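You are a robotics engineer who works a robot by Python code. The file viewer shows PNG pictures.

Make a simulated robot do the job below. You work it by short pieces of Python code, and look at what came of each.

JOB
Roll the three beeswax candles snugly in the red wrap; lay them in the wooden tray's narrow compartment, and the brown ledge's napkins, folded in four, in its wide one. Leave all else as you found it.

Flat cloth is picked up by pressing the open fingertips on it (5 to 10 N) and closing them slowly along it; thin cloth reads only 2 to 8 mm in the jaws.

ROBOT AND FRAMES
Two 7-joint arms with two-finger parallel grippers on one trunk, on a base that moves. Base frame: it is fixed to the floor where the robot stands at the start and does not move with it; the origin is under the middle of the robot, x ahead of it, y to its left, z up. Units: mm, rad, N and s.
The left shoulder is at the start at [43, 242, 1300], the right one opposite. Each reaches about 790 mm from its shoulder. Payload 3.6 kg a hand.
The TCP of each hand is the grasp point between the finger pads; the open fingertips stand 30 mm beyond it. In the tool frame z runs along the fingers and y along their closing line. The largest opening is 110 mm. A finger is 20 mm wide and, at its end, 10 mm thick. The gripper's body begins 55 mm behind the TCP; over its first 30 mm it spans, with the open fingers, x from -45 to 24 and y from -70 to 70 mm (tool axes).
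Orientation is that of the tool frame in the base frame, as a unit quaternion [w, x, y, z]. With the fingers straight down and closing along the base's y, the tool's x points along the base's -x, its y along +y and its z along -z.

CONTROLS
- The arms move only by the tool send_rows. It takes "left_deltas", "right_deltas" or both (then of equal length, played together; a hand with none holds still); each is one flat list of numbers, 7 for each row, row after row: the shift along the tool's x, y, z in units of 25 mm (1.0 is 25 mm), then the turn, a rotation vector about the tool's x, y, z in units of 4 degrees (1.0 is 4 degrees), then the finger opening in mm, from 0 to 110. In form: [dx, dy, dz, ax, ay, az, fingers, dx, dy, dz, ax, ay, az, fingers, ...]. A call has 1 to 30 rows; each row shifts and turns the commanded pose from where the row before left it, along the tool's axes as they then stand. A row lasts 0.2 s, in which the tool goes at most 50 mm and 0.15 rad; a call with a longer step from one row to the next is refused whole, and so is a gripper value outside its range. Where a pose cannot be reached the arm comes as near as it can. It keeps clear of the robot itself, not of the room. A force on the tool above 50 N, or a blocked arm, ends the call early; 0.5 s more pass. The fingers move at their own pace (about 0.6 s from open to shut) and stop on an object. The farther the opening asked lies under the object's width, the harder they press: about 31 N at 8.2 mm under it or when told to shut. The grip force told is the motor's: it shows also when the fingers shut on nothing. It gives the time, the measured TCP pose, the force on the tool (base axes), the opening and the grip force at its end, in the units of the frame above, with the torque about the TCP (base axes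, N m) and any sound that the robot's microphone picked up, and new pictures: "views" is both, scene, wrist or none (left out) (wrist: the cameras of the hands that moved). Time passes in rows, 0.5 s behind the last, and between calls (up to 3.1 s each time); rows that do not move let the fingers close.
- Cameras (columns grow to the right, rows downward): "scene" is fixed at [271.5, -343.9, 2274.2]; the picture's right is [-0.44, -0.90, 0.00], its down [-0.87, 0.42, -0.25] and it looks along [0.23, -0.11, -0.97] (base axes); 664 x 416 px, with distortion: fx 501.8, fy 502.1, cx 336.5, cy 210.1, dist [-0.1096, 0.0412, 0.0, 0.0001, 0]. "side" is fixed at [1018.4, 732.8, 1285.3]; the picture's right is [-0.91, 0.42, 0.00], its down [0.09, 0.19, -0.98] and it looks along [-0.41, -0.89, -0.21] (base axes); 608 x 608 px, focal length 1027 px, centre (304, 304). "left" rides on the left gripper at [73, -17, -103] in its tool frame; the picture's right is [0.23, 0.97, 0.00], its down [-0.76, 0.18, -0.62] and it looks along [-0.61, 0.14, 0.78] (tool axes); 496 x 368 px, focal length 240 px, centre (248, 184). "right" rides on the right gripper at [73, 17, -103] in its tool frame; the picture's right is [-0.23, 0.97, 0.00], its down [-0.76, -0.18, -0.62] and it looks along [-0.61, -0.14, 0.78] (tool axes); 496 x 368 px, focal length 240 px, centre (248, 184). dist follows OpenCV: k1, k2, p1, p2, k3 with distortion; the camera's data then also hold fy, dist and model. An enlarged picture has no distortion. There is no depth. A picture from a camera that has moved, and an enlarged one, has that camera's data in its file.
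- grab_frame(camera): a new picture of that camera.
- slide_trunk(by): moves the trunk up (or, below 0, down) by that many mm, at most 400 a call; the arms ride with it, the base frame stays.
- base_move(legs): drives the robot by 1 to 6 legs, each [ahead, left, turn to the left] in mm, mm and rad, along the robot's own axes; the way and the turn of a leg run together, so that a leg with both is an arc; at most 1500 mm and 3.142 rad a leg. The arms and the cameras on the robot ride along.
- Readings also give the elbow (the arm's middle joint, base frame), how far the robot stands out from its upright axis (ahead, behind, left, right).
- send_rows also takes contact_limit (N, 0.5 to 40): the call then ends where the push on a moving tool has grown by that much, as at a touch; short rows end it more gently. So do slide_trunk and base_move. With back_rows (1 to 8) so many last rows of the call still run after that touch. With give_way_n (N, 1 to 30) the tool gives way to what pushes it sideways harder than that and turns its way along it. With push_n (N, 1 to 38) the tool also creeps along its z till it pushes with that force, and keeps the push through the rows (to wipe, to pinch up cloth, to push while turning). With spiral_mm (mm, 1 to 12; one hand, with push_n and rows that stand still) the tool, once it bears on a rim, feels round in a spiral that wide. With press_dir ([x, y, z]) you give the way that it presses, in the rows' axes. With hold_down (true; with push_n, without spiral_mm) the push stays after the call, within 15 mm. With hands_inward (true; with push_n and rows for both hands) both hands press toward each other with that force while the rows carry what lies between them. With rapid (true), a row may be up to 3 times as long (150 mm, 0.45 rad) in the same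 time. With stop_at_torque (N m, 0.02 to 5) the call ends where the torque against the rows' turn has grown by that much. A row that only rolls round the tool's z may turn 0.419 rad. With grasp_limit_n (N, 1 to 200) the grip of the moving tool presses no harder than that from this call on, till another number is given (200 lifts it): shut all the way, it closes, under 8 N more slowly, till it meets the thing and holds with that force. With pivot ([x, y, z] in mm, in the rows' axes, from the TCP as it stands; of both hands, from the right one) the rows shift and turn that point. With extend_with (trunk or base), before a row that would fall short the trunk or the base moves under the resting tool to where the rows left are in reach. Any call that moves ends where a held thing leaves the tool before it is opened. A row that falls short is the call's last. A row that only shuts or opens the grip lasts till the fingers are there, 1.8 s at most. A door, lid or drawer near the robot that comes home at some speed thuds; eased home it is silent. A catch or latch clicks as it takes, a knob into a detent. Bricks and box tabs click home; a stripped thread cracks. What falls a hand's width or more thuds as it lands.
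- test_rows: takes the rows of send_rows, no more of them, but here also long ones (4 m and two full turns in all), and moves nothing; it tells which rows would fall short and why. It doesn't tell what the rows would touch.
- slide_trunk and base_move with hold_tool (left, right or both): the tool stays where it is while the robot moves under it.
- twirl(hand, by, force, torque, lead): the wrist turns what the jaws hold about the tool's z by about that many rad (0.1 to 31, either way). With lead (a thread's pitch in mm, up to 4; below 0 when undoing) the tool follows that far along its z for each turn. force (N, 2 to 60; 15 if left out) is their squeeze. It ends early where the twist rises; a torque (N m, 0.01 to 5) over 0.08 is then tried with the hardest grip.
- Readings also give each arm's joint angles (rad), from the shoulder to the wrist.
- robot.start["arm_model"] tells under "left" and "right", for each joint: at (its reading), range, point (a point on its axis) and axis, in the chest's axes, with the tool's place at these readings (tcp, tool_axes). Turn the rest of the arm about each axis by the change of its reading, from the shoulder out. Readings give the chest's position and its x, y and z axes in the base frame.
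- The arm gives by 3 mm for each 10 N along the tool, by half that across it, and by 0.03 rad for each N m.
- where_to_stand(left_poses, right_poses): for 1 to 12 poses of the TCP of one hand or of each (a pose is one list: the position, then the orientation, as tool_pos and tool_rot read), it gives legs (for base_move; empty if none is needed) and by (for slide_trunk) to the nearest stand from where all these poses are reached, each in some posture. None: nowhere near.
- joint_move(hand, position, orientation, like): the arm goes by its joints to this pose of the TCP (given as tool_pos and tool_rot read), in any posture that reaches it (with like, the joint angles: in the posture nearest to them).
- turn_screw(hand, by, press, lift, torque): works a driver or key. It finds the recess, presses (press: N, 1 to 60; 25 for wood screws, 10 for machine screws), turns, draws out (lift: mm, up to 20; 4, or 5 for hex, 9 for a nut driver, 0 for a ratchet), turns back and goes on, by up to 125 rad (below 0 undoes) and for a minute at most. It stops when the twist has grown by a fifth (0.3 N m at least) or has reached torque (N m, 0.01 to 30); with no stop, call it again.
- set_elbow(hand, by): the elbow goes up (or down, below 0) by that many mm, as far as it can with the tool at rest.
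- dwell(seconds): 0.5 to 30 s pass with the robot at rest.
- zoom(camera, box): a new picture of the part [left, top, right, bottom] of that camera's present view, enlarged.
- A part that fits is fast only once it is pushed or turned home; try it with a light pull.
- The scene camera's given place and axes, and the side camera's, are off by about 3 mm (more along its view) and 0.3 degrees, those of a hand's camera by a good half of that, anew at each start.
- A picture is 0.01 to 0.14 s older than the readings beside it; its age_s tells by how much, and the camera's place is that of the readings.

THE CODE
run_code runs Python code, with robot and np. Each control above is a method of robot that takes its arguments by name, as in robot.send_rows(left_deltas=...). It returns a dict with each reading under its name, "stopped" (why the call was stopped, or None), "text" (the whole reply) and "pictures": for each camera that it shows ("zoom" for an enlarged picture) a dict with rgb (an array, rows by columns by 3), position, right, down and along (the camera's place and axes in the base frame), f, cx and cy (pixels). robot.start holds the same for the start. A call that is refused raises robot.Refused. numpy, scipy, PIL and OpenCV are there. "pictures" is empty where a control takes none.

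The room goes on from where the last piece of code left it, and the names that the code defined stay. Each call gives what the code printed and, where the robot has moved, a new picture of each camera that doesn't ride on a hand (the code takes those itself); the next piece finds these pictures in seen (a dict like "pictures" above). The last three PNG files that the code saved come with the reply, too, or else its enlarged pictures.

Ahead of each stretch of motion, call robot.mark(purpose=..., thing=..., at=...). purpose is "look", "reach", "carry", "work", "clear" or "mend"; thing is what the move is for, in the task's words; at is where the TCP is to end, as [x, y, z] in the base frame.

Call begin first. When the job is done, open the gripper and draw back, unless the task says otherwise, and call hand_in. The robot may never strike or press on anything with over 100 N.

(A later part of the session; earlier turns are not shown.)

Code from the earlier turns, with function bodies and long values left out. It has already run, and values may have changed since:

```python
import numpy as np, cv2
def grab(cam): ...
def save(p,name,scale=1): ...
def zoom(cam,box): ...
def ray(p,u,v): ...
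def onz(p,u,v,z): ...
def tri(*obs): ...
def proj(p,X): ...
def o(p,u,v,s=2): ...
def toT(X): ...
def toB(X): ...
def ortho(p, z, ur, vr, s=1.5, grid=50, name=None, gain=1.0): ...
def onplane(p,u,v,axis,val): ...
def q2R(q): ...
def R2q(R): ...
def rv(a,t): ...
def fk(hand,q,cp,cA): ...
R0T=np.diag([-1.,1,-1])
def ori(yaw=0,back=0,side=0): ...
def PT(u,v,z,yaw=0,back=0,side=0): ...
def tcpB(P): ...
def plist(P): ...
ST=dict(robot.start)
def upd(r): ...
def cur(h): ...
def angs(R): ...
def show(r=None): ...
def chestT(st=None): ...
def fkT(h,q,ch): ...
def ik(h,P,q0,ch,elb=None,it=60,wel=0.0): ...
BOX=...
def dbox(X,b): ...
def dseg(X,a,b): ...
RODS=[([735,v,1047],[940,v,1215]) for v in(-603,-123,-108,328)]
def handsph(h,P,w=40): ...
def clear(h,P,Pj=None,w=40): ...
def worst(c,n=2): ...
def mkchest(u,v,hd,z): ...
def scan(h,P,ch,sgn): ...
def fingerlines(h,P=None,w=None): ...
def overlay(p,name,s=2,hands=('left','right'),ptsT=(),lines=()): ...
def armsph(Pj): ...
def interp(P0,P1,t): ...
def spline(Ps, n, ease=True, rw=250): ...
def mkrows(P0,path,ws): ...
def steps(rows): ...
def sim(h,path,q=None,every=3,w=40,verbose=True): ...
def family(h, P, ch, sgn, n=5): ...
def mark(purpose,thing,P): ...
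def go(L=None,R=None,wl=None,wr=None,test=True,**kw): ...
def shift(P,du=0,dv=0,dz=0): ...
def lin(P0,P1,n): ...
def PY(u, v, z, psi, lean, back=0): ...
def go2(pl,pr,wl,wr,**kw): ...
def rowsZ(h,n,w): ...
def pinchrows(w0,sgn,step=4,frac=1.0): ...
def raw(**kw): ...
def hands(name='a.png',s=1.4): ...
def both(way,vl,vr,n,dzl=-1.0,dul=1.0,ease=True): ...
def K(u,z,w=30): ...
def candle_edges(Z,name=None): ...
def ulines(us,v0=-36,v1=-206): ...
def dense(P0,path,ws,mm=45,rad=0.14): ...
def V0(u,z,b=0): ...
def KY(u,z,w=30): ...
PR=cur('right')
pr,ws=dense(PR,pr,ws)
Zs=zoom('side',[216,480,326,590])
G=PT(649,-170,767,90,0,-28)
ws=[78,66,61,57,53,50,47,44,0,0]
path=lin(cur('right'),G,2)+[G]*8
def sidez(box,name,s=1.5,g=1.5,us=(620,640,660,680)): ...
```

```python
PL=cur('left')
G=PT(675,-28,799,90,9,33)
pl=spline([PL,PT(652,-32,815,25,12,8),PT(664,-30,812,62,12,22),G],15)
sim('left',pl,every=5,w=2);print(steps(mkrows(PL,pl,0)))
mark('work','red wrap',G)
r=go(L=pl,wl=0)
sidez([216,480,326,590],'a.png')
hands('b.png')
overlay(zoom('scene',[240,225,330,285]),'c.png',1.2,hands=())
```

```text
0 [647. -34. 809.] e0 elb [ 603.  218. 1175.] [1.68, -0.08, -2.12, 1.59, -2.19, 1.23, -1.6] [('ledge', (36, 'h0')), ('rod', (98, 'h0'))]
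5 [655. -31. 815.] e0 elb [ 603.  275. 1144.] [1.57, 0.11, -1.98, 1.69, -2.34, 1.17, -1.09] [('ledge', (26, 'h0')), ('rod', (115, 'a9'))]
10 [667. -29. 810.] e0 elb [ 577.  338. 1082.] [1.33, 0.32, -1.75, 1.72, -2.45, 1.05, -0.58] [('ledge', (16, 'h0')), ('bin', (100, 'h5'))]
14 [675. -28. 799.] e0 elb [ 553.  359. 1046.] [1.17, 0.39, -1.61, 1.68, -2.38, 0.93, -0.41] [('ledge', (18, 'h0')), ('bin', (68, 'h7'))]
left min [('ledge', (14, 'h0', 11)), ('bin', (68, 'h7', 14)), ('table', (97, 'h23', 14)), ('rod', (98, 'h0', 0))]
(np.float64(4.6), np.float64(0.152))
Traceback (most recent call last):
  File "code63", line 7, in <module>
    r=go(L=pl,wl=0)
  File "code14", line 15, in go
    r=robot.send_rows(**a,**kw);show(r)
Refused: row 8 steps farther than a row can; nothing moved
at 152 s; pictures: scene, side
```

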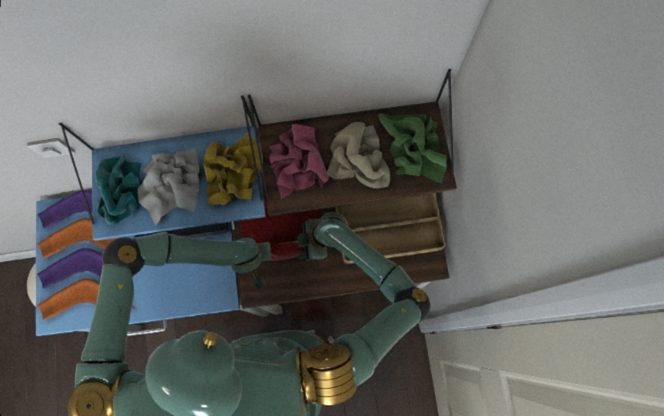

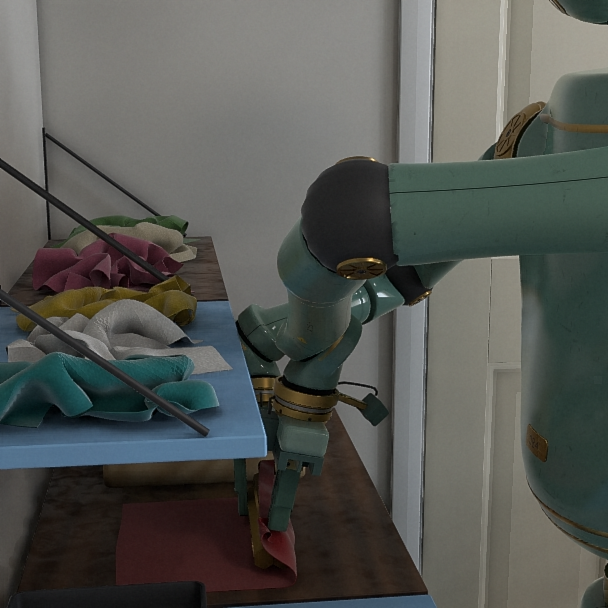

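```python
def auto(Ps,mm=40,rad=0.135,nmin=2,ease=True):
    n=nmin
    while True:
        p=spline(Ps,n,ease=ease);s=steps(mkrows(Ps[0],p,0))
        if s[0]<=mm and s[1]<=rad: return p
        n+=1
pl=auto([PL,PT(652,-32,815,25,12,8),PT(664,-30,812,62,12,22),G])
r=go(L=pl,wl=0)
sidez([216,480,326,590],'a.png')
hands('b.png')
overlay(zoom('scene',[240,225,330,285]),'c.png',1.2,hands=())
```

```text
stopped: None t 158.2
l tip [674.3 -28.5 799.7] yaw/back/side [89.9  8.9 33.1] w 1.8 gf 31.2 F [-2.5 -3.3  1.3] elb [ 552.  359. 1047.] q [1.18, 0.39, -1.61, 1.68, -2.38, 0.93, -0.41]
r tip [ 650.1 -168.9  767.2] yaw/back/side [ 89.5   0.1 -27.5] w 42.5 gf 31.7 F [ 2.2  3.2 -2.1] elb [ 419. -438. 1015.] q [0.65, 0.86, -0.92, 1.75, 1.7, -1.36, -0.57]
["left joints allow a turn about the tool's z of: [4.189, -4.014]"]
left err [-0.7 -0.5  0.7] [('ledge', (18, 'h0')), ('bin', (68, 'h7')), ('table', (97, 'h23'))]
at 159 s; pictures: scene, side, a.png, b.png, c.png
```

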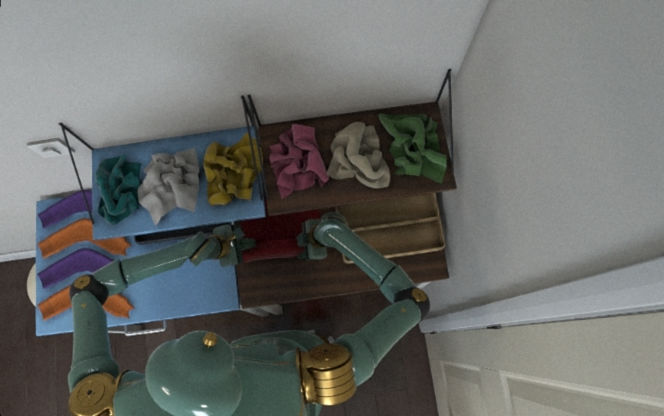

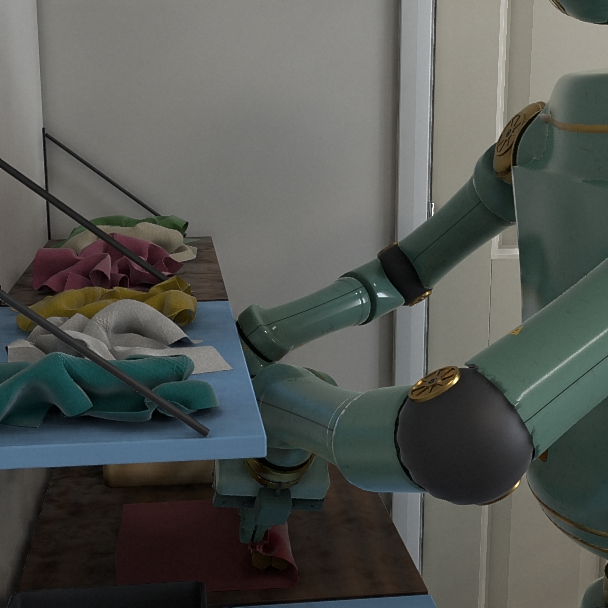

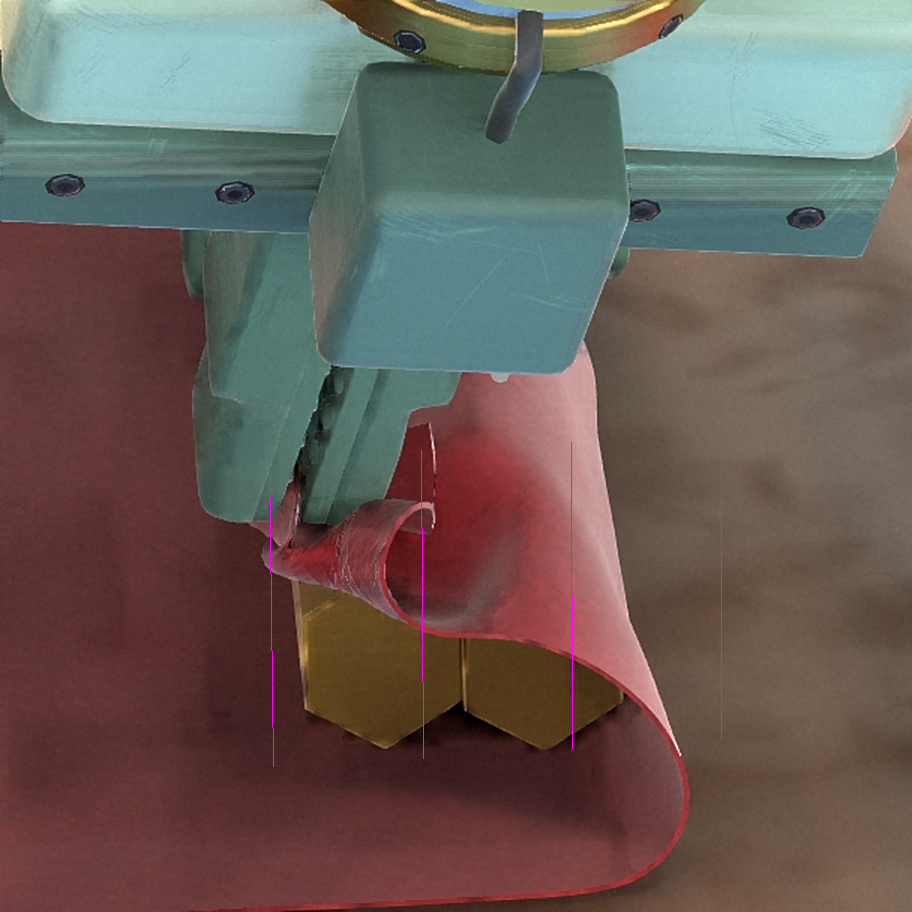

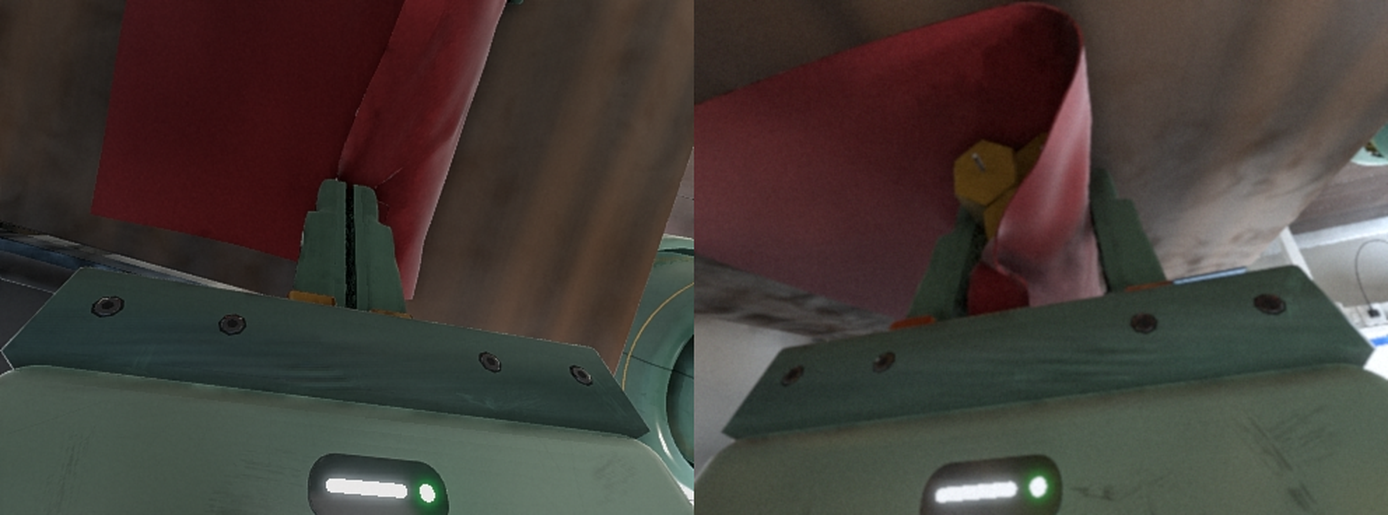

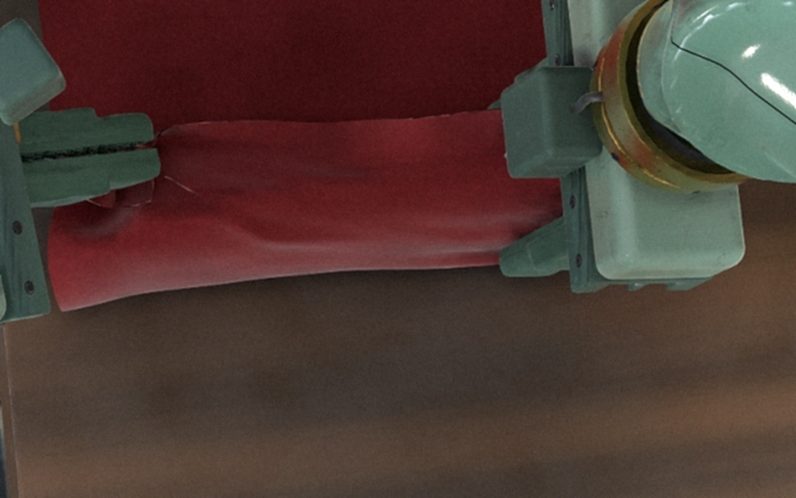

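```python
def hh(PL,PR,wl=46,wr=46):
    def S(h,P,w):
        X,r=handsph(h,P,w);F=[]
        for sg in(-1,1):
            for z in(-6,-18,-30,-42,-54,-66):
                for x in(-4,4):F.append(P[0]+P[1]@np.array([x,sg*(w/2+6),z]))
        return np.vstack([X,F]),np.r_[r,np.full(len(F),7)]
    a,ra=S('left',PL,wl);b,rb=S('right',PR,wr)
    D=np.linalg.norm(a[:,None]-b[None],axis=2)-ra[:,None]-rb[None];i=np.unravel_index(D.argmin(),D.shape)
    return round(D.min()),int(i[0]),int(i[1])
PL=cur('left');PR=cur('right')
G=PT(647.5,-100,764.5,90,0,18)
p1=[shift(PL,-1,-2,0),shift(PL,-1,-1,3)]
p2=auto([p1[-1],PT(668,-26,818,90,14,31),PT(652,-65,822,90,10,24),PT(648,-90,806,90,7,19),PT(647.5,-97,780,90,2,18),G],mm=16)
pl=p1+p2;ws=[16,18]+list(np.clip(np.linspace(18,130,len(p2)),0,76))
sim('left',pl,every=4,w=76);print([hh(P,PR,76,43) for P in pl[-4:]],len(pl))
print(robot.test_rows(left_deltas=mkrows(PL,pl,ws))['text'])
```

```text
0 [673. -30. 800.] e0 elb [ 553.  357. 1046.] [1.18, 0.38, -1.61, 1.68, -2.39, 0.93, -0.4] [('ledge', (18, 'h0')), ('bin', (69, 'h7'))]
4 [669. -26. 817.] e0 elb [ 555.  363. 1053.] [1.2, 0.4, -1.62, 1.79, -2.57, 1.03, -0.26] [('ledge', (26, 'h0')), ('bin', (92, 'h7'))]
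8 [653. -62. 822.] e0 elb [ 576.  310. 1067.] [1.28, 0.23, -1.67, 1.71, -2.54, 1.2, -0.26] [('ledge', (25, 'h0')), ('rod', (88, 'h3'))]
12 [648. -94. 795.] e0 elb [ 578.  254. 1066.] [1.28, 0.05, -1.7, 1.46, -2.39, 1.25, -0.4] [('ledge', (14, 'h0')), ('rod', (85, 'h0'))]
16 [ 648. -100.  764.] e0 elb [ 569.  236. 1051.] [1.22, -0.01, -1.69, 1.29, -2.28, 1.22, -0.55] [('ledge', (19, 'h0')), ('table', (79, 'h27'))]
left min [('ledge', (13, 'h0', 13)), ('bin', (69, 'h7', 0)), ('table', (79, 'h27', 16)), ('rod', (79, 'h0', 14))]
[(52, 3, 6), (45, 3, 6), (41, 3, 6), (38, 3, 6)] 17
every row is in reach
at 159 s; pictures: scene, side
```

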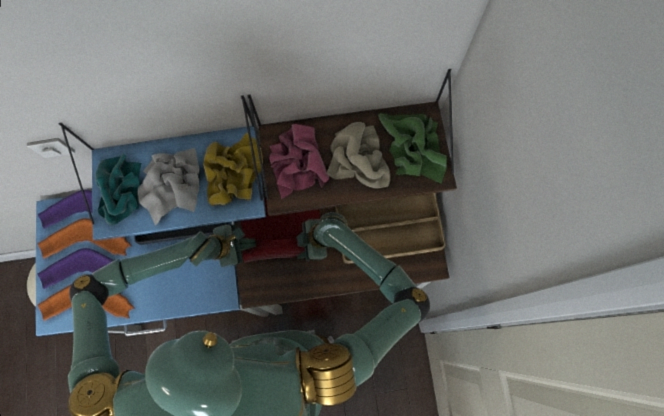

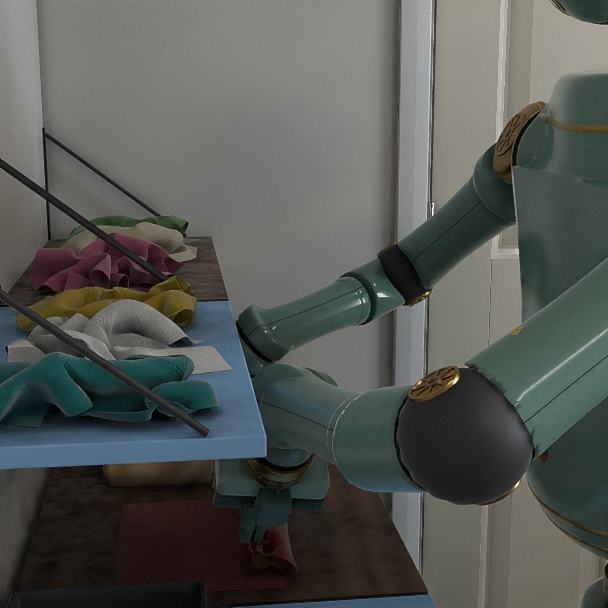

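```python
p2=auto([p1[-1],PT(668,-26,818,90,14,31),PT(652,-65,822,90,11,22),PT(648,-96,808,90,9,15)],mm=16)
pl=p1+p2;ws=[16,18]+list(np.clip(np.linspace(18,110,len(p2)),0,80))
sim('left',pl,verbose=False,w=80)
mark('reach','red wrap with candles',PT(647.5,-104,764.5,90,0,13))
r=go(L=pl,wl=ws)
sidez([216,480,326,590],'a.png')
hands('b.png')
```

```text
left min [('ledge', (16, 'h0', 1)), ('bin', (69, 'h7', 0)), ('rod', (85, 'h0', 12)), ('table', (97, 'h23', 0))]
stopped: None t 161.6
l tip [649.  -95.5 807.6] yaw/back/side [90.1  9.1 14.9] w 79.8 gf 0.0 F [-0.1 -0.   0. ] elb [ 583.  242. 1079.] q [1.32, 0.01, -1.73, 1.51, -2.5, 1.35, -0.32]
r tip [ 649.3 -169.5  767.2] yaw/back/side [ 89.9  -0.1 -27.6] w 42.2 gf 31.7 F [-0.2  0.4  0.2] elb [ 419. -438. 1015.] q [0.65, 0.86, -0.92, 1.75, 1.7, -1.36, -0.58]
["left joints allow a turn about the tool's z of: [3.142, -3.491]"]
left err [ 1.   0.5 -0.4] [('ledge', (25, 'h0')), ('rod', (85, 'h0')), ('table', (118, 'h28'))]
at 162 s; pictures: scene, side, a.png, b.png
```

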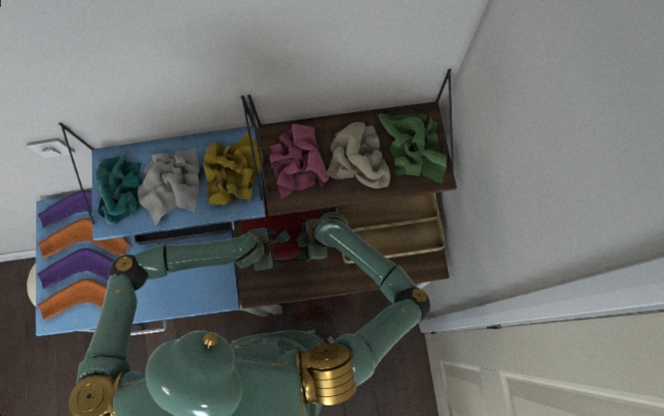

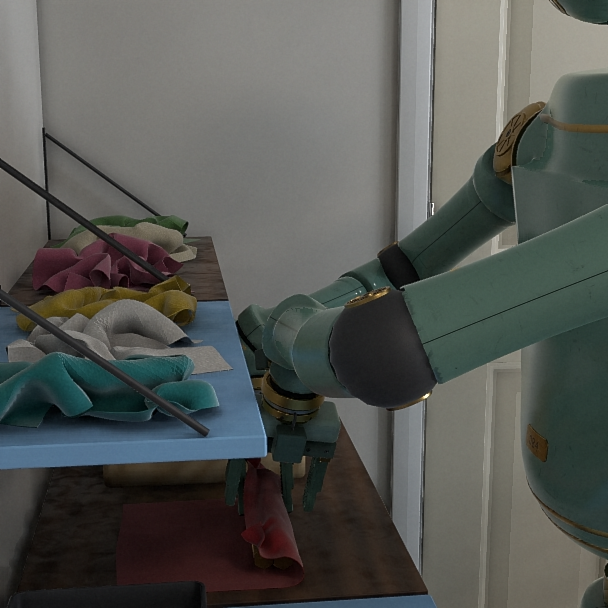

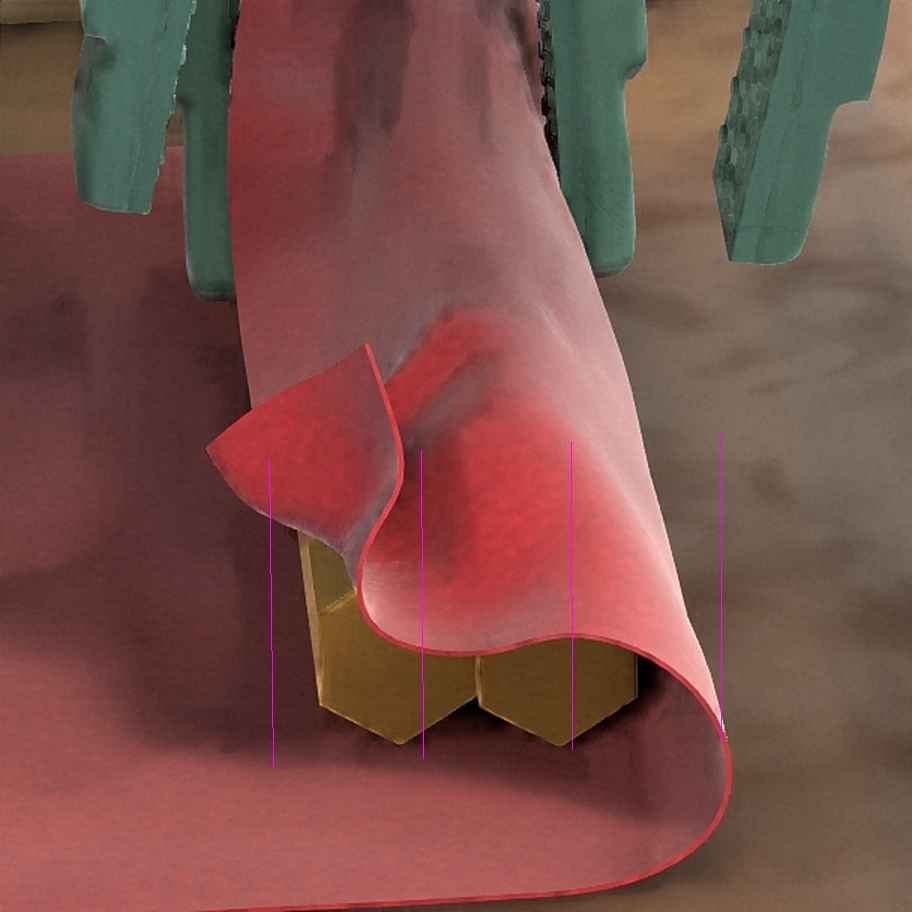

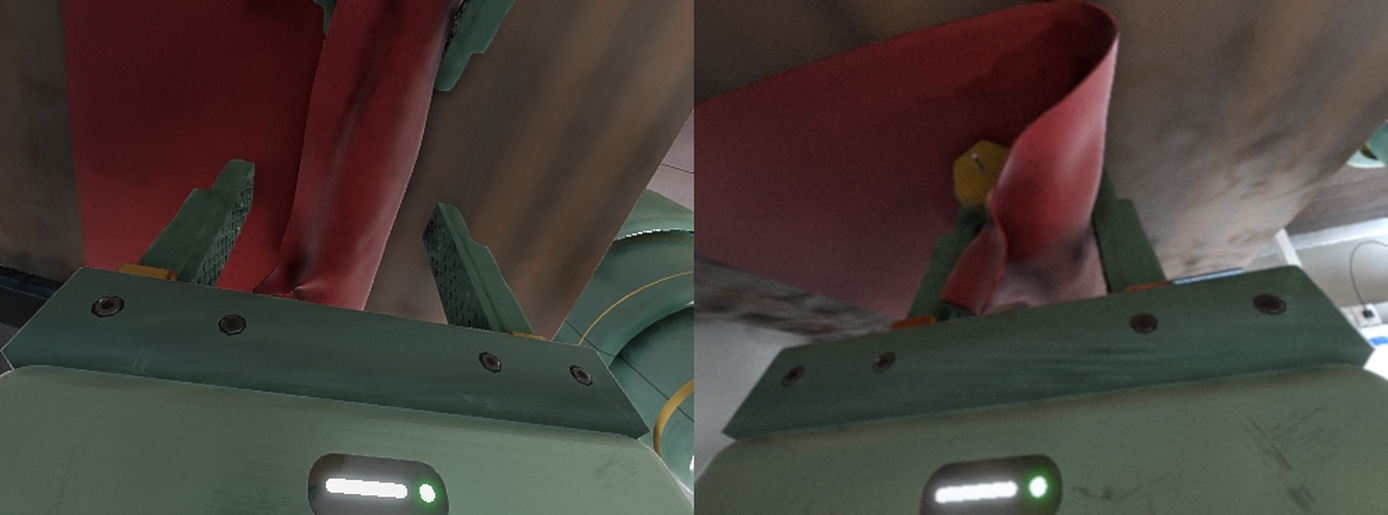

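```python
import inspect
print(cur('left')[0], angs(cur('left')[1]) if True else '')
print(cur('right')[0], angs(cur('right')[1]))
hands('h.png')
p=grab('side'); save(p,'side.png',1.5)
p=grab('scene'); save(p,'scene.png',2)
```

```text
[649.  -95.5 807.6] [90.1  9.1 14.9]
[ 649.3 -169.5  767.2] [ 89.9  -0.1 -27.6]
at 162 s; pictures: h.png, side.png, scene.png
```

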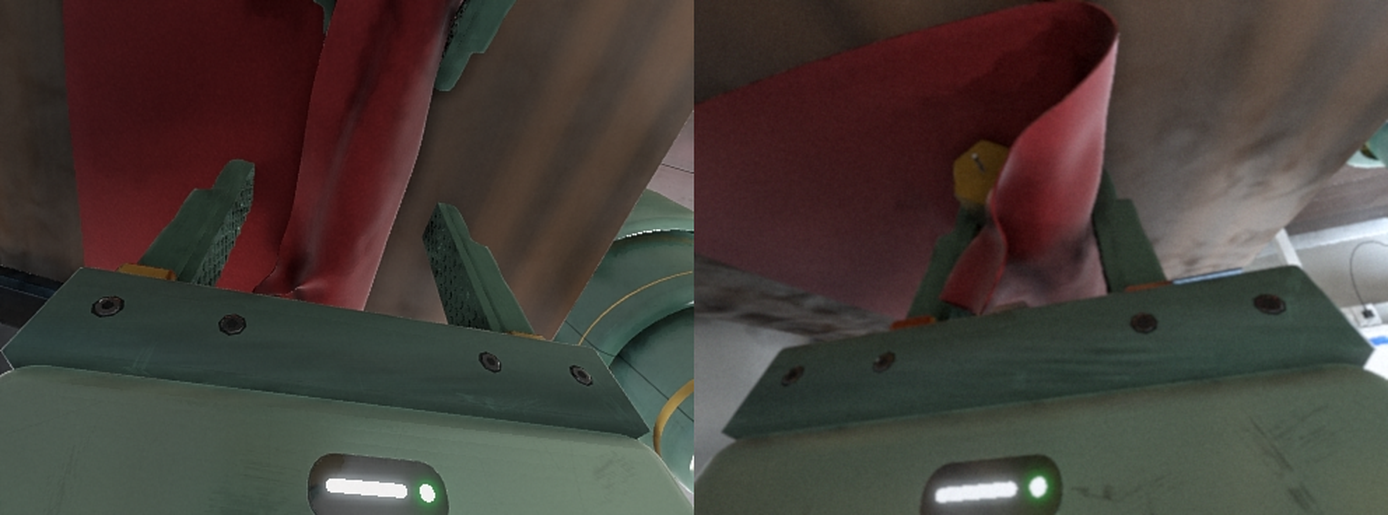

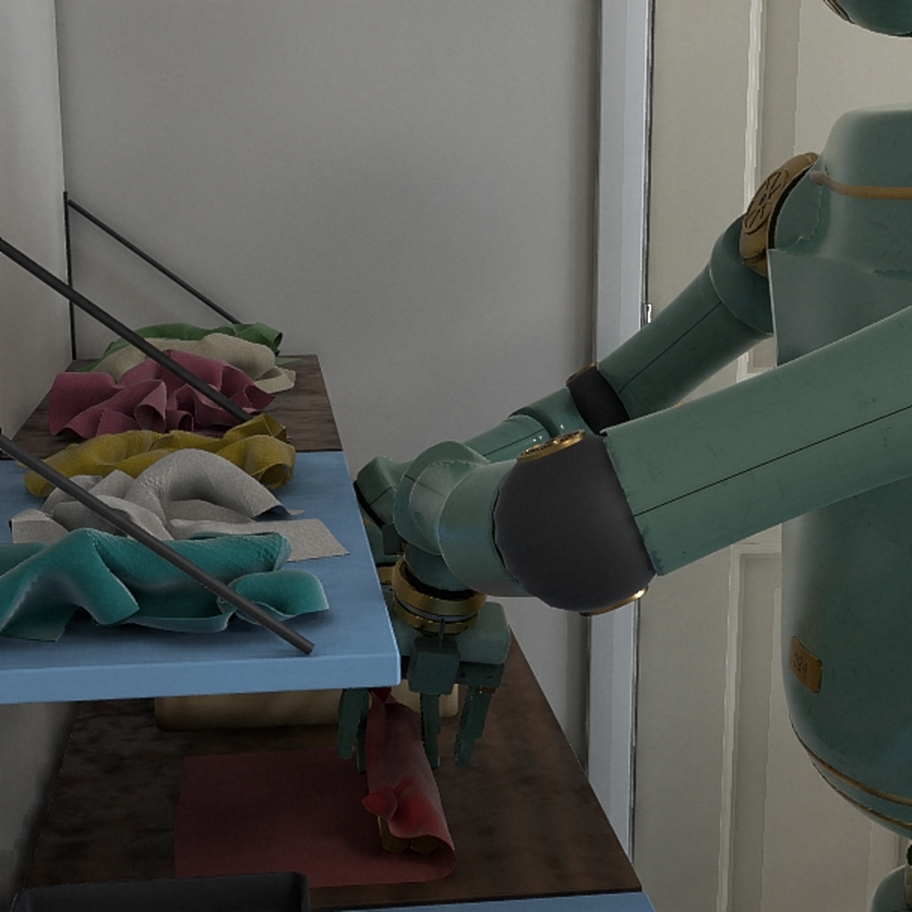

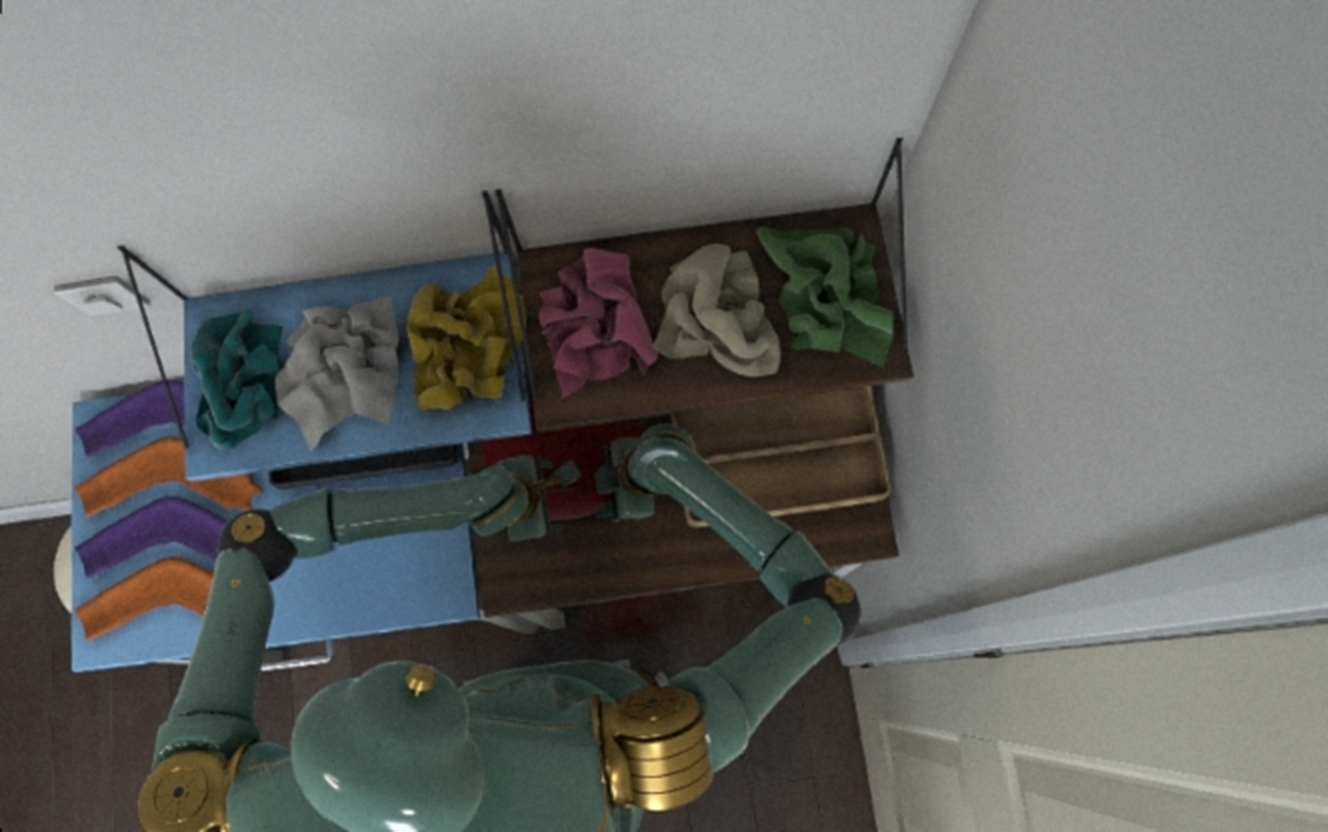

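```python
sidez([200,450,340,590],'s.png',s=1.5,g=1.8,us=(620,640,660,680,700))
Z=zoom('left',[120,0,400,260]);save(Z,'l.png',1.3)
Z=zoom('right',[120,0,400,260]);save(Z,'r.png',1.3)
print(BOX); print(RODS)
```

```text
{'ledge': ([691, -609, 1031], [945, 334, 1047]), 'table': ([494, -613, 725], [931, 665, 755]), 'wallR': ([-600, -700, 0], [1000, -633, 2500]), 'wallB': ([942, -700, 0], [1100, 900, 2500]), 'tray': ([582, -611, 755], [870, -300, 797]), 'bin': ([728, 45, 755], [915, 345, 800]), 'frame': ([340, -700, 0], [396, -621, 2500])}
[([735, -603, 1047], [940, -603, 1215]), ([735, -123, 1047], [940, -123, 1215]), ([735, -108, 1047], [940, -108, 1215]), ([735, 328, 1047], [940, 328, 1215])]
at 162 s; pictures: s.png, l.png, r.png
```

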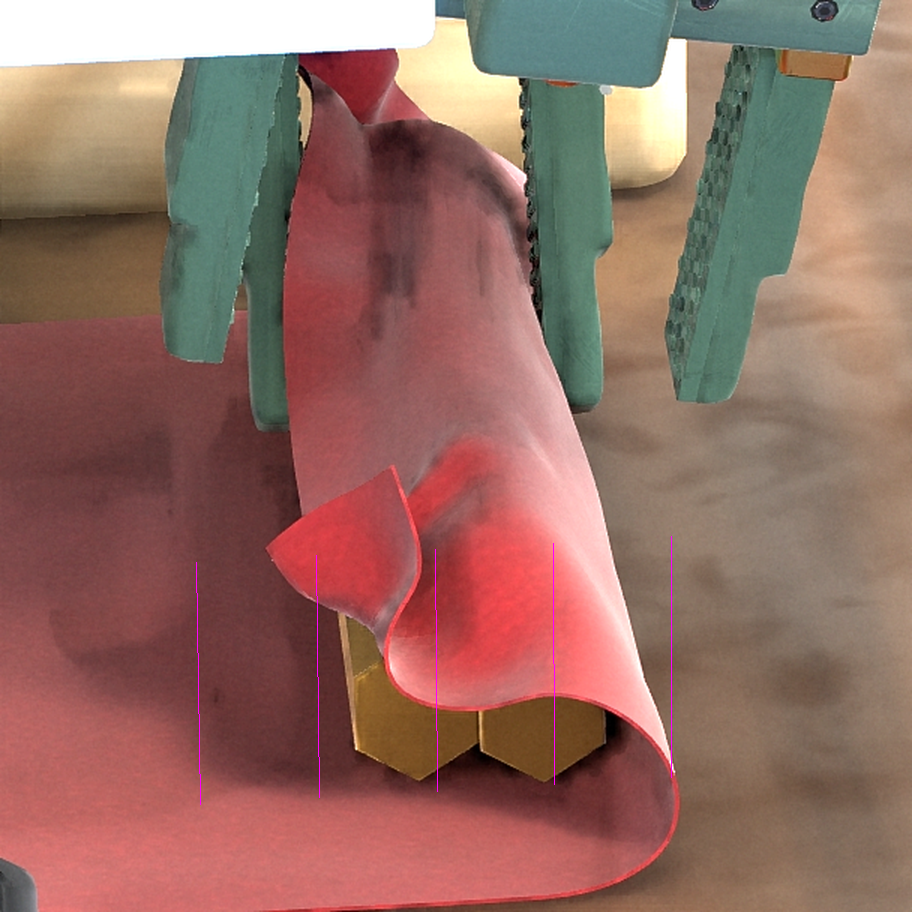

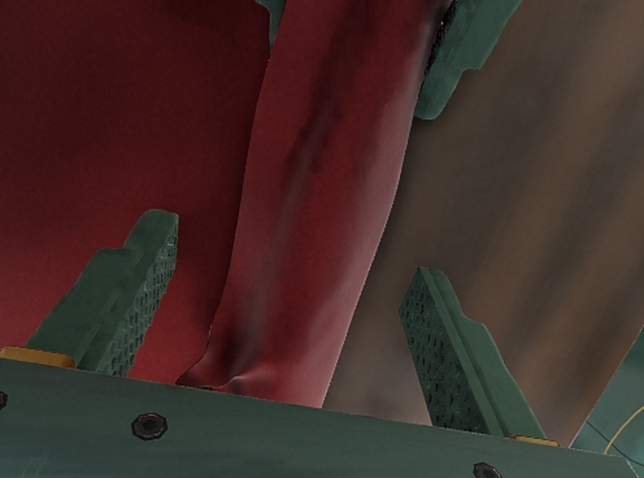

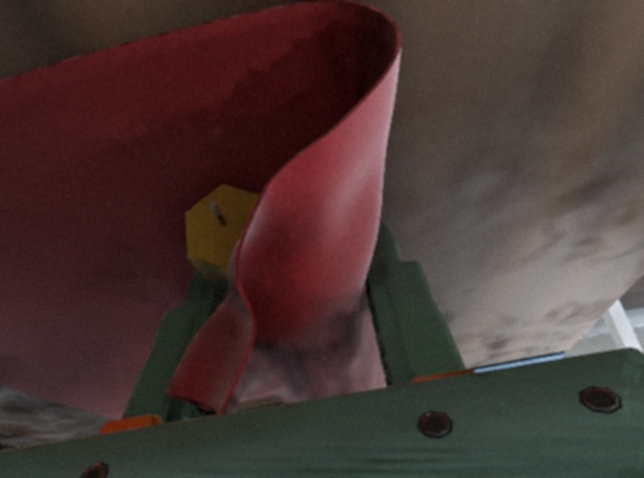

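```python
ZA=zoom('left',[130,0,370,240])
P1=PT(637,-100,815,90,0,13)
path=auto([cur('left'),P1],nmin=3)
sim('left',path+[PT(637,-104,777,90,0,13),PT(647.5,-104,764.5,90,0,13)],every=2,w=70)
print(hh(P1,cur('right'),70,42),hh(PT(637,-104,777,90,0,13),cur('right'),70,42),hh(PT(647.5,-104,764.5,90,0,13),cur('right'),44,42))
mark('reach','red wrap round the candles',PT(647.5,-104,764.5,90,0,13))
r=go(L=path,wl=70)
ZB=zoom('left',[130,0,370,240])
save(np.hstack([ZA['rgb'],ZB['rgb']]),'a.png',1.3);print(ZA['rgb'].shape)
sidez([200,450,340,590],'s.png',s=1.5,g=1.8,us=(620,640,660,680,700))
```

```text
0 [645. -97. 810.] e0 elb [ 584.  238. 1080.] [1.33, -0.0, -1.72, 1.48, -2.44, 1.36, -0.37] [('ledge', (18, 'h0')), ('rod', (77, 'h0'))]
2 [ 637. -100.  815.] e0 elb [ 584.  229. 1085.] [1.34, -0.03, -1.69, 1.4, -2.3, 1.4, -0.5] [('ledge', (1, 'h0')), ('rod', (58, 'h0'))]
4 [ 648. -104.  764.] e0 elb [ 570.  213. 1058.] [1.25, -0.08, -1.71, 1.22, -2.3, 1.31, -0.57] [('ledge', (15, 'h0')), ('rod', (66, 'h0'))]
left min [('ledge', (1, 'h0', 2)), ('rod', (58, 'h0', 2)), ('table', (81, 'h27', 4)), ('bin', (118, 'h7', 4))]
(52, 3, 0) (27, 3, 6) (22, 3, 6)
stopped: None t 162.7
l tip [ 636.4 -100.3  814.9] yaw/back/side [90.  -0.2 12.9] w 69.8 gf 0.0 F [-0.3 -0.1 -0.2] elb [ 584.  228. 1085.] q [1.34, -0.03, -1.69, 1.4, -2.29, 1.4, -0.5]
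r tip [ 649.2 -169.6  767.2] yaw/back/side [ 89.9  -0.1 -27.6] w 42.2 gf 30.4 F [-0.3  0.5  0.1] elb [ 419. -438. 1015.] q [0.65, 0.86, -0.92, 1.75, 1.7, -1.36, -0.58]
["left joints allow a turn about the tool's z of: [2.618, -3.84]"]
left err [-0.6 -0.3 -0.1] [('ledge', (1, 'h0')), ('rod', (58, 'h0')), ('table', (132, 'h27'))]
(368, 496, 3)
at 163 s; pictures: scene, side, a.png, s.png
```

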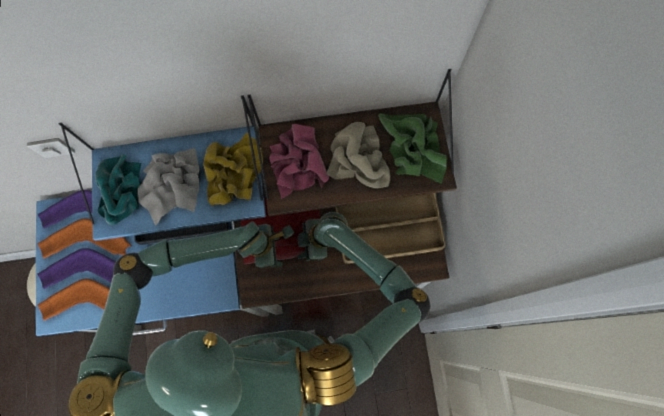

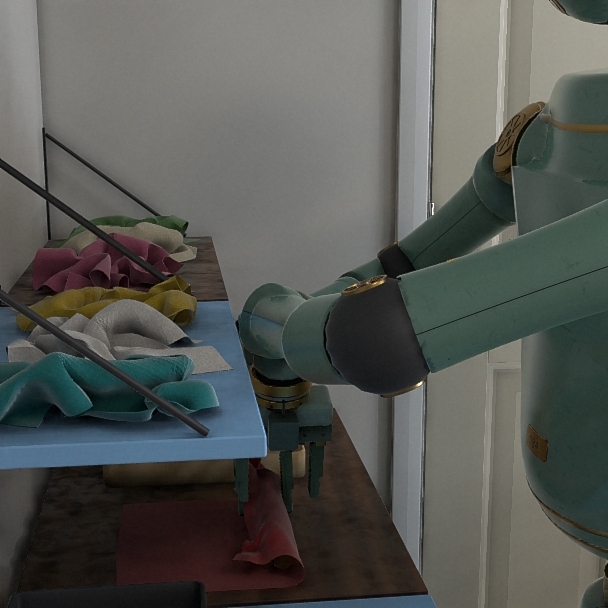

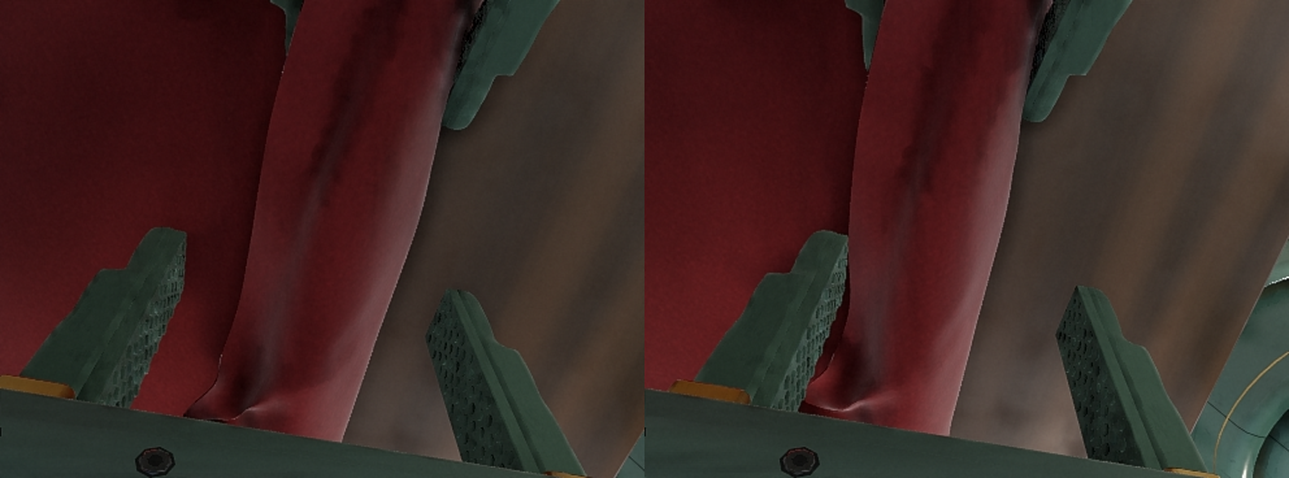

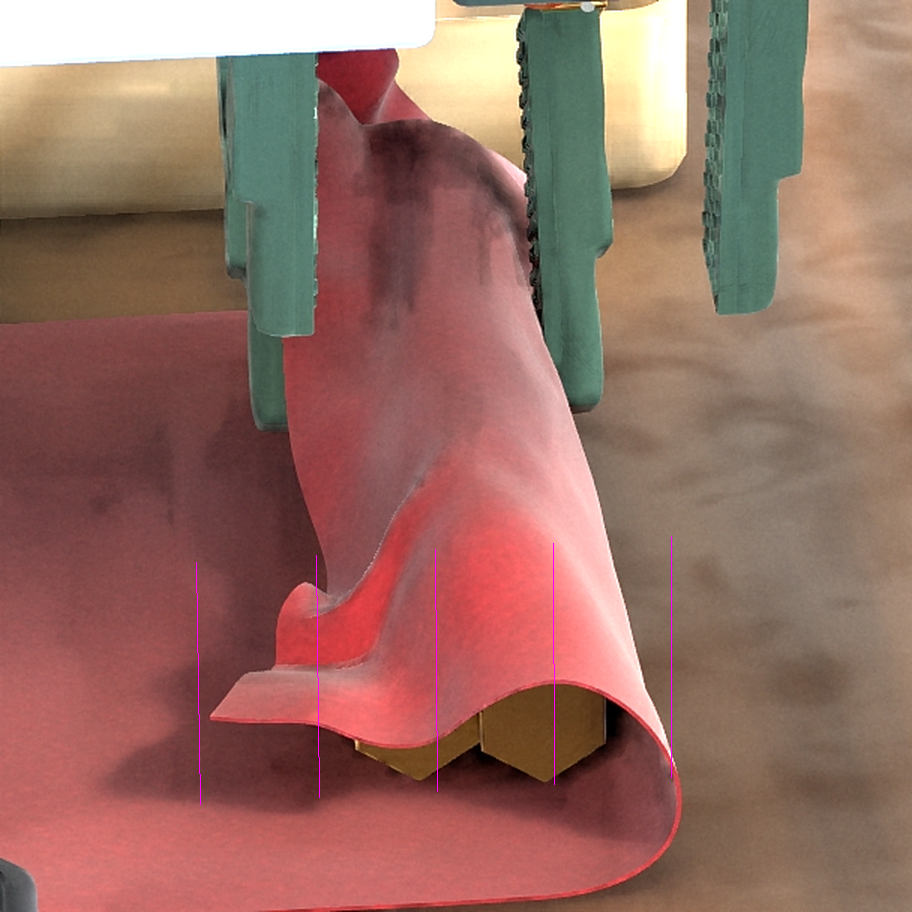

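```python
def edgepts(Z,rows,x0,x1):
    im=cv2.GaussianBlur(Z['rgb'].astype(np.float32).sum(2),(0,0),1.0);out=[]
    for y in rows:
        a,b=int(x0(y)),int(x1(y));g=np.diff(im[y,a:b]);i=g.argmax();out.append((a+i+1.0,y+.5))
    return np.array(out)
ea=edgepts(ZA,range(70,270,4),lambda y:216-(y-55)*0.2-12,lambda y:216-(y-55)*0.2+12)
eb=edgepts(ZB,range(70,260,4),lambda y:150+max(0,(170-y))*0.12+(8 if y>170 else 0),lambda y:170+max(0,(170-y))*0.12)
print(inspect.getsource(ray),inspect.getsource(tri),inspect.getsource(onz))
for z in (775,785,795,805):
    A=np.array([toT(onz(ZA,x,y,z)) for x,y in ea]);B=np.array([toT(onz(ZB,x,y,z)) for x,y in eb])
    print(z,[ (v,round(np.interp(v,A[:,1],A[:,0]),1),round(np.interp(v,B[:,1],B[:,0]),1)) for v in (-140,-120,-104,-90,-70)])
```

```text
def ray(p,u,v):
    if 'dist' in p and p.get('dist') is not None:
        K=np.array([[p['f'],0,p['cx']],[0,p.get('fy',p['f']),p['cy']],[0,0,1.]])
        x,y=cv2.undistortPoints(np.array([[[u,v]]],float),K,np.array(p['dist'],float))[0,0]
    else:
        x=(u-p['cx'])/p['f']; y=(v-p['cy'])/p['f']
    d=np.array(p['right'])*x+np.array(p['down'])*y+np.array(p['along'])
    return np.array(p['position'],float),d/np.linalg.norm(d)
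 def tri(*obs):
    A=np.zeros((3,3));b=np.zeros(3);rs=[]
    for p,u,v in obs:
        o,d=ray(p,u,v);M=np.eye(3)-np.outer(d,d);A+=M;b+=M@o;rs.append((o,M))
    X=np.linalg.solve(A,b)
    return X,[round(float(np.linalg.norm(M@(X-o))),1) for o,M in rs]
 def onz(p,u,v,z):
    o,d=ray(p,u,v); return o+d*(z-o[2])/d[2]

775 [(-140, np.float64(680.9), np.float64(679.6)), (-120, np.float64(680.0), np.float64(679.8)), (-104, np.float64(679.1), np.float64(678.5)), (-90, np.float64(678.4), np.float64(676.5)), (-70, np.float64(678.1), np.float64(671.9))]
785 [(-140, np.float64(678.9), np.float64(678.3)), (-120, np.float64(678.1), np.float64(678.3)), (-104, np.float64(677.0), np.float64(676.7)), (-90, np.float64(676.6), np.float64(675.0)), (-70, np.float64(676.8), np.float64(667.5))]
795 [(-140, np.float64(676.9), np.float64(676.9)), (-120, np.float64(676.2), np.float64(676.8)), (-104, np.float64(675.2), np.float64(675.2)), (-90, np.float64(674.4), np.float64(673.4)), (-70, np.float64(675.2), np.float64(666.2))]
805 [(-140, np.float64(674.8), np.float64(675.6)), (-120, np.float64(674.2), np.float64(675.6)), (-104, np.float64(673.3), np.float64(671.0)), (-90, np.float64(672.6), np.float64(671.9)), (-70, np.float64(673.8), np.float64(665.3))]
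at 163 s; pictures: none, as the robot has not moved
```

```python
def BP(u0,v,z0,beta,side,yaw=90,ext=15):
    r=np.radians;Rb=rv([0,1,0],-r(beta))
    R=Rb@rv([1,0,0],-r(side))@rv([0,0,1],r(yaw))@R0T
    return (np.array([u0,v,z0],float)+Rb@np.array([0,0,-ext]),R)
def track(h,path,q,ch,w=46):
    mn={};emax=0;qs=[]
    for i,P in enumerate(path):
        q,e,Pj=ik(h,P,q,ch);emax=max(e,emax);c=clear(h,P,Pj,w);qs.append(q)
        for k,v in c.items():
            if k not in mn or v[0]<mn[k][0]:mn[k]=(v[0],v[1],i)
    return q,round(emax),worst(mn,2),Pj[3].round(),qs
def tst(h,path):
    # robot's own test of a long path
    P0=cur(h);return robot.test_rows(**{h+'_deltas':mkrows(P0,path,40)})['text'][:200]
ch=chestT()
for h,v,sd in(('left',-104,(10,30)),('right',-140,(-10,-30))):
  for u0,z0 in((600,810),(560,810),(600,860)):
    for s in sd:
        q0=np.array(ST[h+'_joint angles']);P0=BP(u0,v,z0,0,s)
        q,*_=track(h,lin(cur(h),P0,4),q0,ch)
        out=[]
        qq=q
        for b in(-15,-30,-45,-60):
            qq,e,wv,el,_=track(h,[BP(u0,v,z0,b+7,s),BP(u0,v,z0,b,s)],qq,ch);out.append((b,e,wv[0][0],wv[0][1][:2],round(qq[5],1)))
        qq=q
        for b in(30,60,75,90):
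            qq,e,wv,el,_=track(h,[BP(u0,v,z0,b-10,s),BP(u0,v,z0,b,s)],qq,ch);out.append((b,e,wv[0][0],wv[0][1][:2],round(qq[5],1)))
        print(h,u0,z0,s,[tuple(float(x) if isinstance(x,np.floating) else x for x in o) for o in out])
```

```text
left 600 810 10 [(-15, 0, 'ledge', (-6, 'h0'), 1.5), (-30, 0, 'ledge', (-16, 'h0'), 1.7), (-45, 64, 'ledge', (-28, 'a14'), 1.3), (-60, 85, 'ledge', (-24, 'a14'), 1.6), (30, 0, 'ledge', (64, 'a9'), 1.4), (60, 92, 'table', (34, 'h23'), 1.5), (75, 156, 'table', (11, 'h23'), 1.5), (90, 219, 'table', (-11, 'h23'), 1.5)]
left 600 810 30 [(-15, 0, 'ledge', (16, 'h0'), 1.2), (-30, 0, 'ledge', (11, 'h0'), 1.3), (-45, 0, 'ledge', (19, 'a14'), 1.6), (-60, 15, 'ledge', (25, 'a13'), 1.9), (30, 312, 'ledge', (66, 'a9'), 1.5), (60, 324, 'table', (27, 'h23'), 0.5), (75, 365, 'table', (6, 'h23'), 0.5), (90, 432, 'table', (-11, 'h23'), 0.7)]
left 560 810 10 [(-15, 0, 'ledge', (30, 'h0'), 1.5), (-30, 0, 'ledge', (2, 'h0'), 1.6), (-45, 0, 'ledge', (9, 'h0'), 1.8), (-60, 40, 'ledge', (23, 'a14'), 2.0), (30, 0, 'ledge', (66, 'a9'), 1.5), (60, 131, 'table', (42, 'h23'), 1.7), (75, 191, 'table', (20, 'h23'), 1.6), (90, 255, 'table', (-1, 'h23'), 1.5)]
left 560 810 30 [(-15, 0, 'ledge', (47, 'h0'), 1.2), (-30, 0, 'ledge', (28, 'h0'), 1.3), (-45, 0, 'ledge', (33, 'h0'), 1.5), (-60, 0, 'table', (27, 'h7'), 1.7), (30, 493, 'ledge', (61, 'a9'), -0.4), (60, 130, 'table', (29, 'h23'), 1.2), (75, 184, 'table', (8, 'h23'), 1.2), (90, 239, 'table', (-11, 'h23'), 1.3)]
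left 600 860 10 [(-15, 0, 'ledge', (-13, 'h0'), 1.6), (-30, 0, 'ledge', (-57, 'h0'), 1.7), (-45, 0, 'ledge', (-41, 'a16'), 2.0), (-60, 76, 'ledge', (-47, 'a15'), 1.7), (30, 0, 'ledge', (72, 'a9'), 1.4), (60, 77, 'table', (84, 'h23'), 1.6), (75, 144, 'table', (61, 'h23'), 1.5), (90, 204, 'table', (39, 'h23'), 1.6)]
left 600 860 30 [(-15, 0, 'ledge', (-7, 'h0'), 1.3), (-30, 0, 'ledge', (-34, 'h0'), 1.4), (-45, 0, 'ledge', (-20, 'h0'), 1.6), (-60, 0, 'ledge', (-7, 'a14'), 1.9), (30, 302, 'ledge', (82, 'a13'), -0.0), (60, 99, 'table', (77, 'h23'), 1.2), (75, 152, 'table', (56, 'h23'), 1.3), (90, 207, 'table', (39, 'h23'), 1.3)]
right 600 810 -10 [(-15, 0, 'ledge', (-6, 'h0'), -1.9), (-30, 0, 'ledge', (-16, 'h0'), -2.0), (-45, 0, 'ledge', (4, 'a15'), -2.2), (-60, 75, 'ledge', (13, 'a13'), -2.9), (30, 0, 'table', (82, 'h25'), -1.5), (60, 0, 'table', (34, 'h25'), -1.2), (75, 0, 'table', (11, 'h25'), -1.2), (90, 0, 'table', (-11, 'h23'), -1.3)]
right 600 810 -30 [(-15, 0, 'ledge', (16, 'h0'), -1.5), (-30, 0, 'ledge', (11, 'h0'), -1.7), (-45, 0, 'ledge', (30, 'h0'), -2.0), (-60, 0, 'table', (27, 'h9'), -2.6), (30, 0, 'tray', (52, 'h3'), -0.9), (60, 0, 'table', (27, 'h25'), -0.4), (75, 0, 'table', (6, 'h25'), 0.0), (90, 0, 'table', (-11, 'h23'), 0.5)]
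right 560 810 -10 [(-15, 0, 'ledge', (30, 'h0'), -1.8), (-30, 0, 'ledge', (2, 'h0'), -2.0), (-45, 0, 'ledge', (9, 'h0'), -2.1), (-60, 0, 'ledge', (30, 'a14'), -2.3), (30, 0, 'table', (84, 'h25'), -1.5), (60, 0, 'table', (42, 'h25'), -1.3), (75, 0, 'table', (20, 'h25'), -1.3), (90, 0, 'table', (-1, 'h25'), -1.4)]
right 560 810 -30 [(-15, 0, 'ledge', (47, 'h0'), -1.5), (-30, 0, 'ledge', (28, 'h0'), -1.7), (-45, 0, 'ledge', (33, 'h0'), -1.9), (-60, 0, 'table', (27, 'h9'), -2.1), (30, 0, 'table', (70, 'h25'), -0.8), (60, 0, 'table', (29, 'h25'), -0.3), (75, 0, 'table', (8, 'h25'), 0.1), (90, 0, 'table', (-11, 'h25'), 0.6)]
right 600 860 -10 [(-15, 0, 'ledge', (-13, 'h0'), -1.9), (-30, 0, 'ledge', (-57, 'h0'), -2.1), (-45, 0, 'ledge', (-41, 'h0'), -2.2), (-60, 604, 'ledge', (-52, 'a14'), 2.9), (30, 0, 'ledge', (80, 'h8'), -1.6), (60, 0, 'table', (84, 'h25'), -1.3), (75, 0, 'table', (61, 'h25'), -1.3), (90, 0, 'table', (39, 'h23'), -1.3)]
right 600 860 -30 [(-15, 0, 'ledge', (-7, 'h0'), -1.6), (-30, 0, 'ledge', (-34, 'h0'), -1.8), (-45, 0, 'ledge', (-20, 'h0'), -2.0), (-60, 32, 'ledge', (1, 'a15'), -2.2), (30, 0, 'ledge', (83, 'h8'), -1.0), (60, 0, 'tray', (76, 'h3'), -0.5), (75, 0, 'table', (56, 'h25'), -0.2), (90, 0, 'table', (39, 'h23'), 0.4)]
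at 163 s; pictures: none, as the robot has not moved
```

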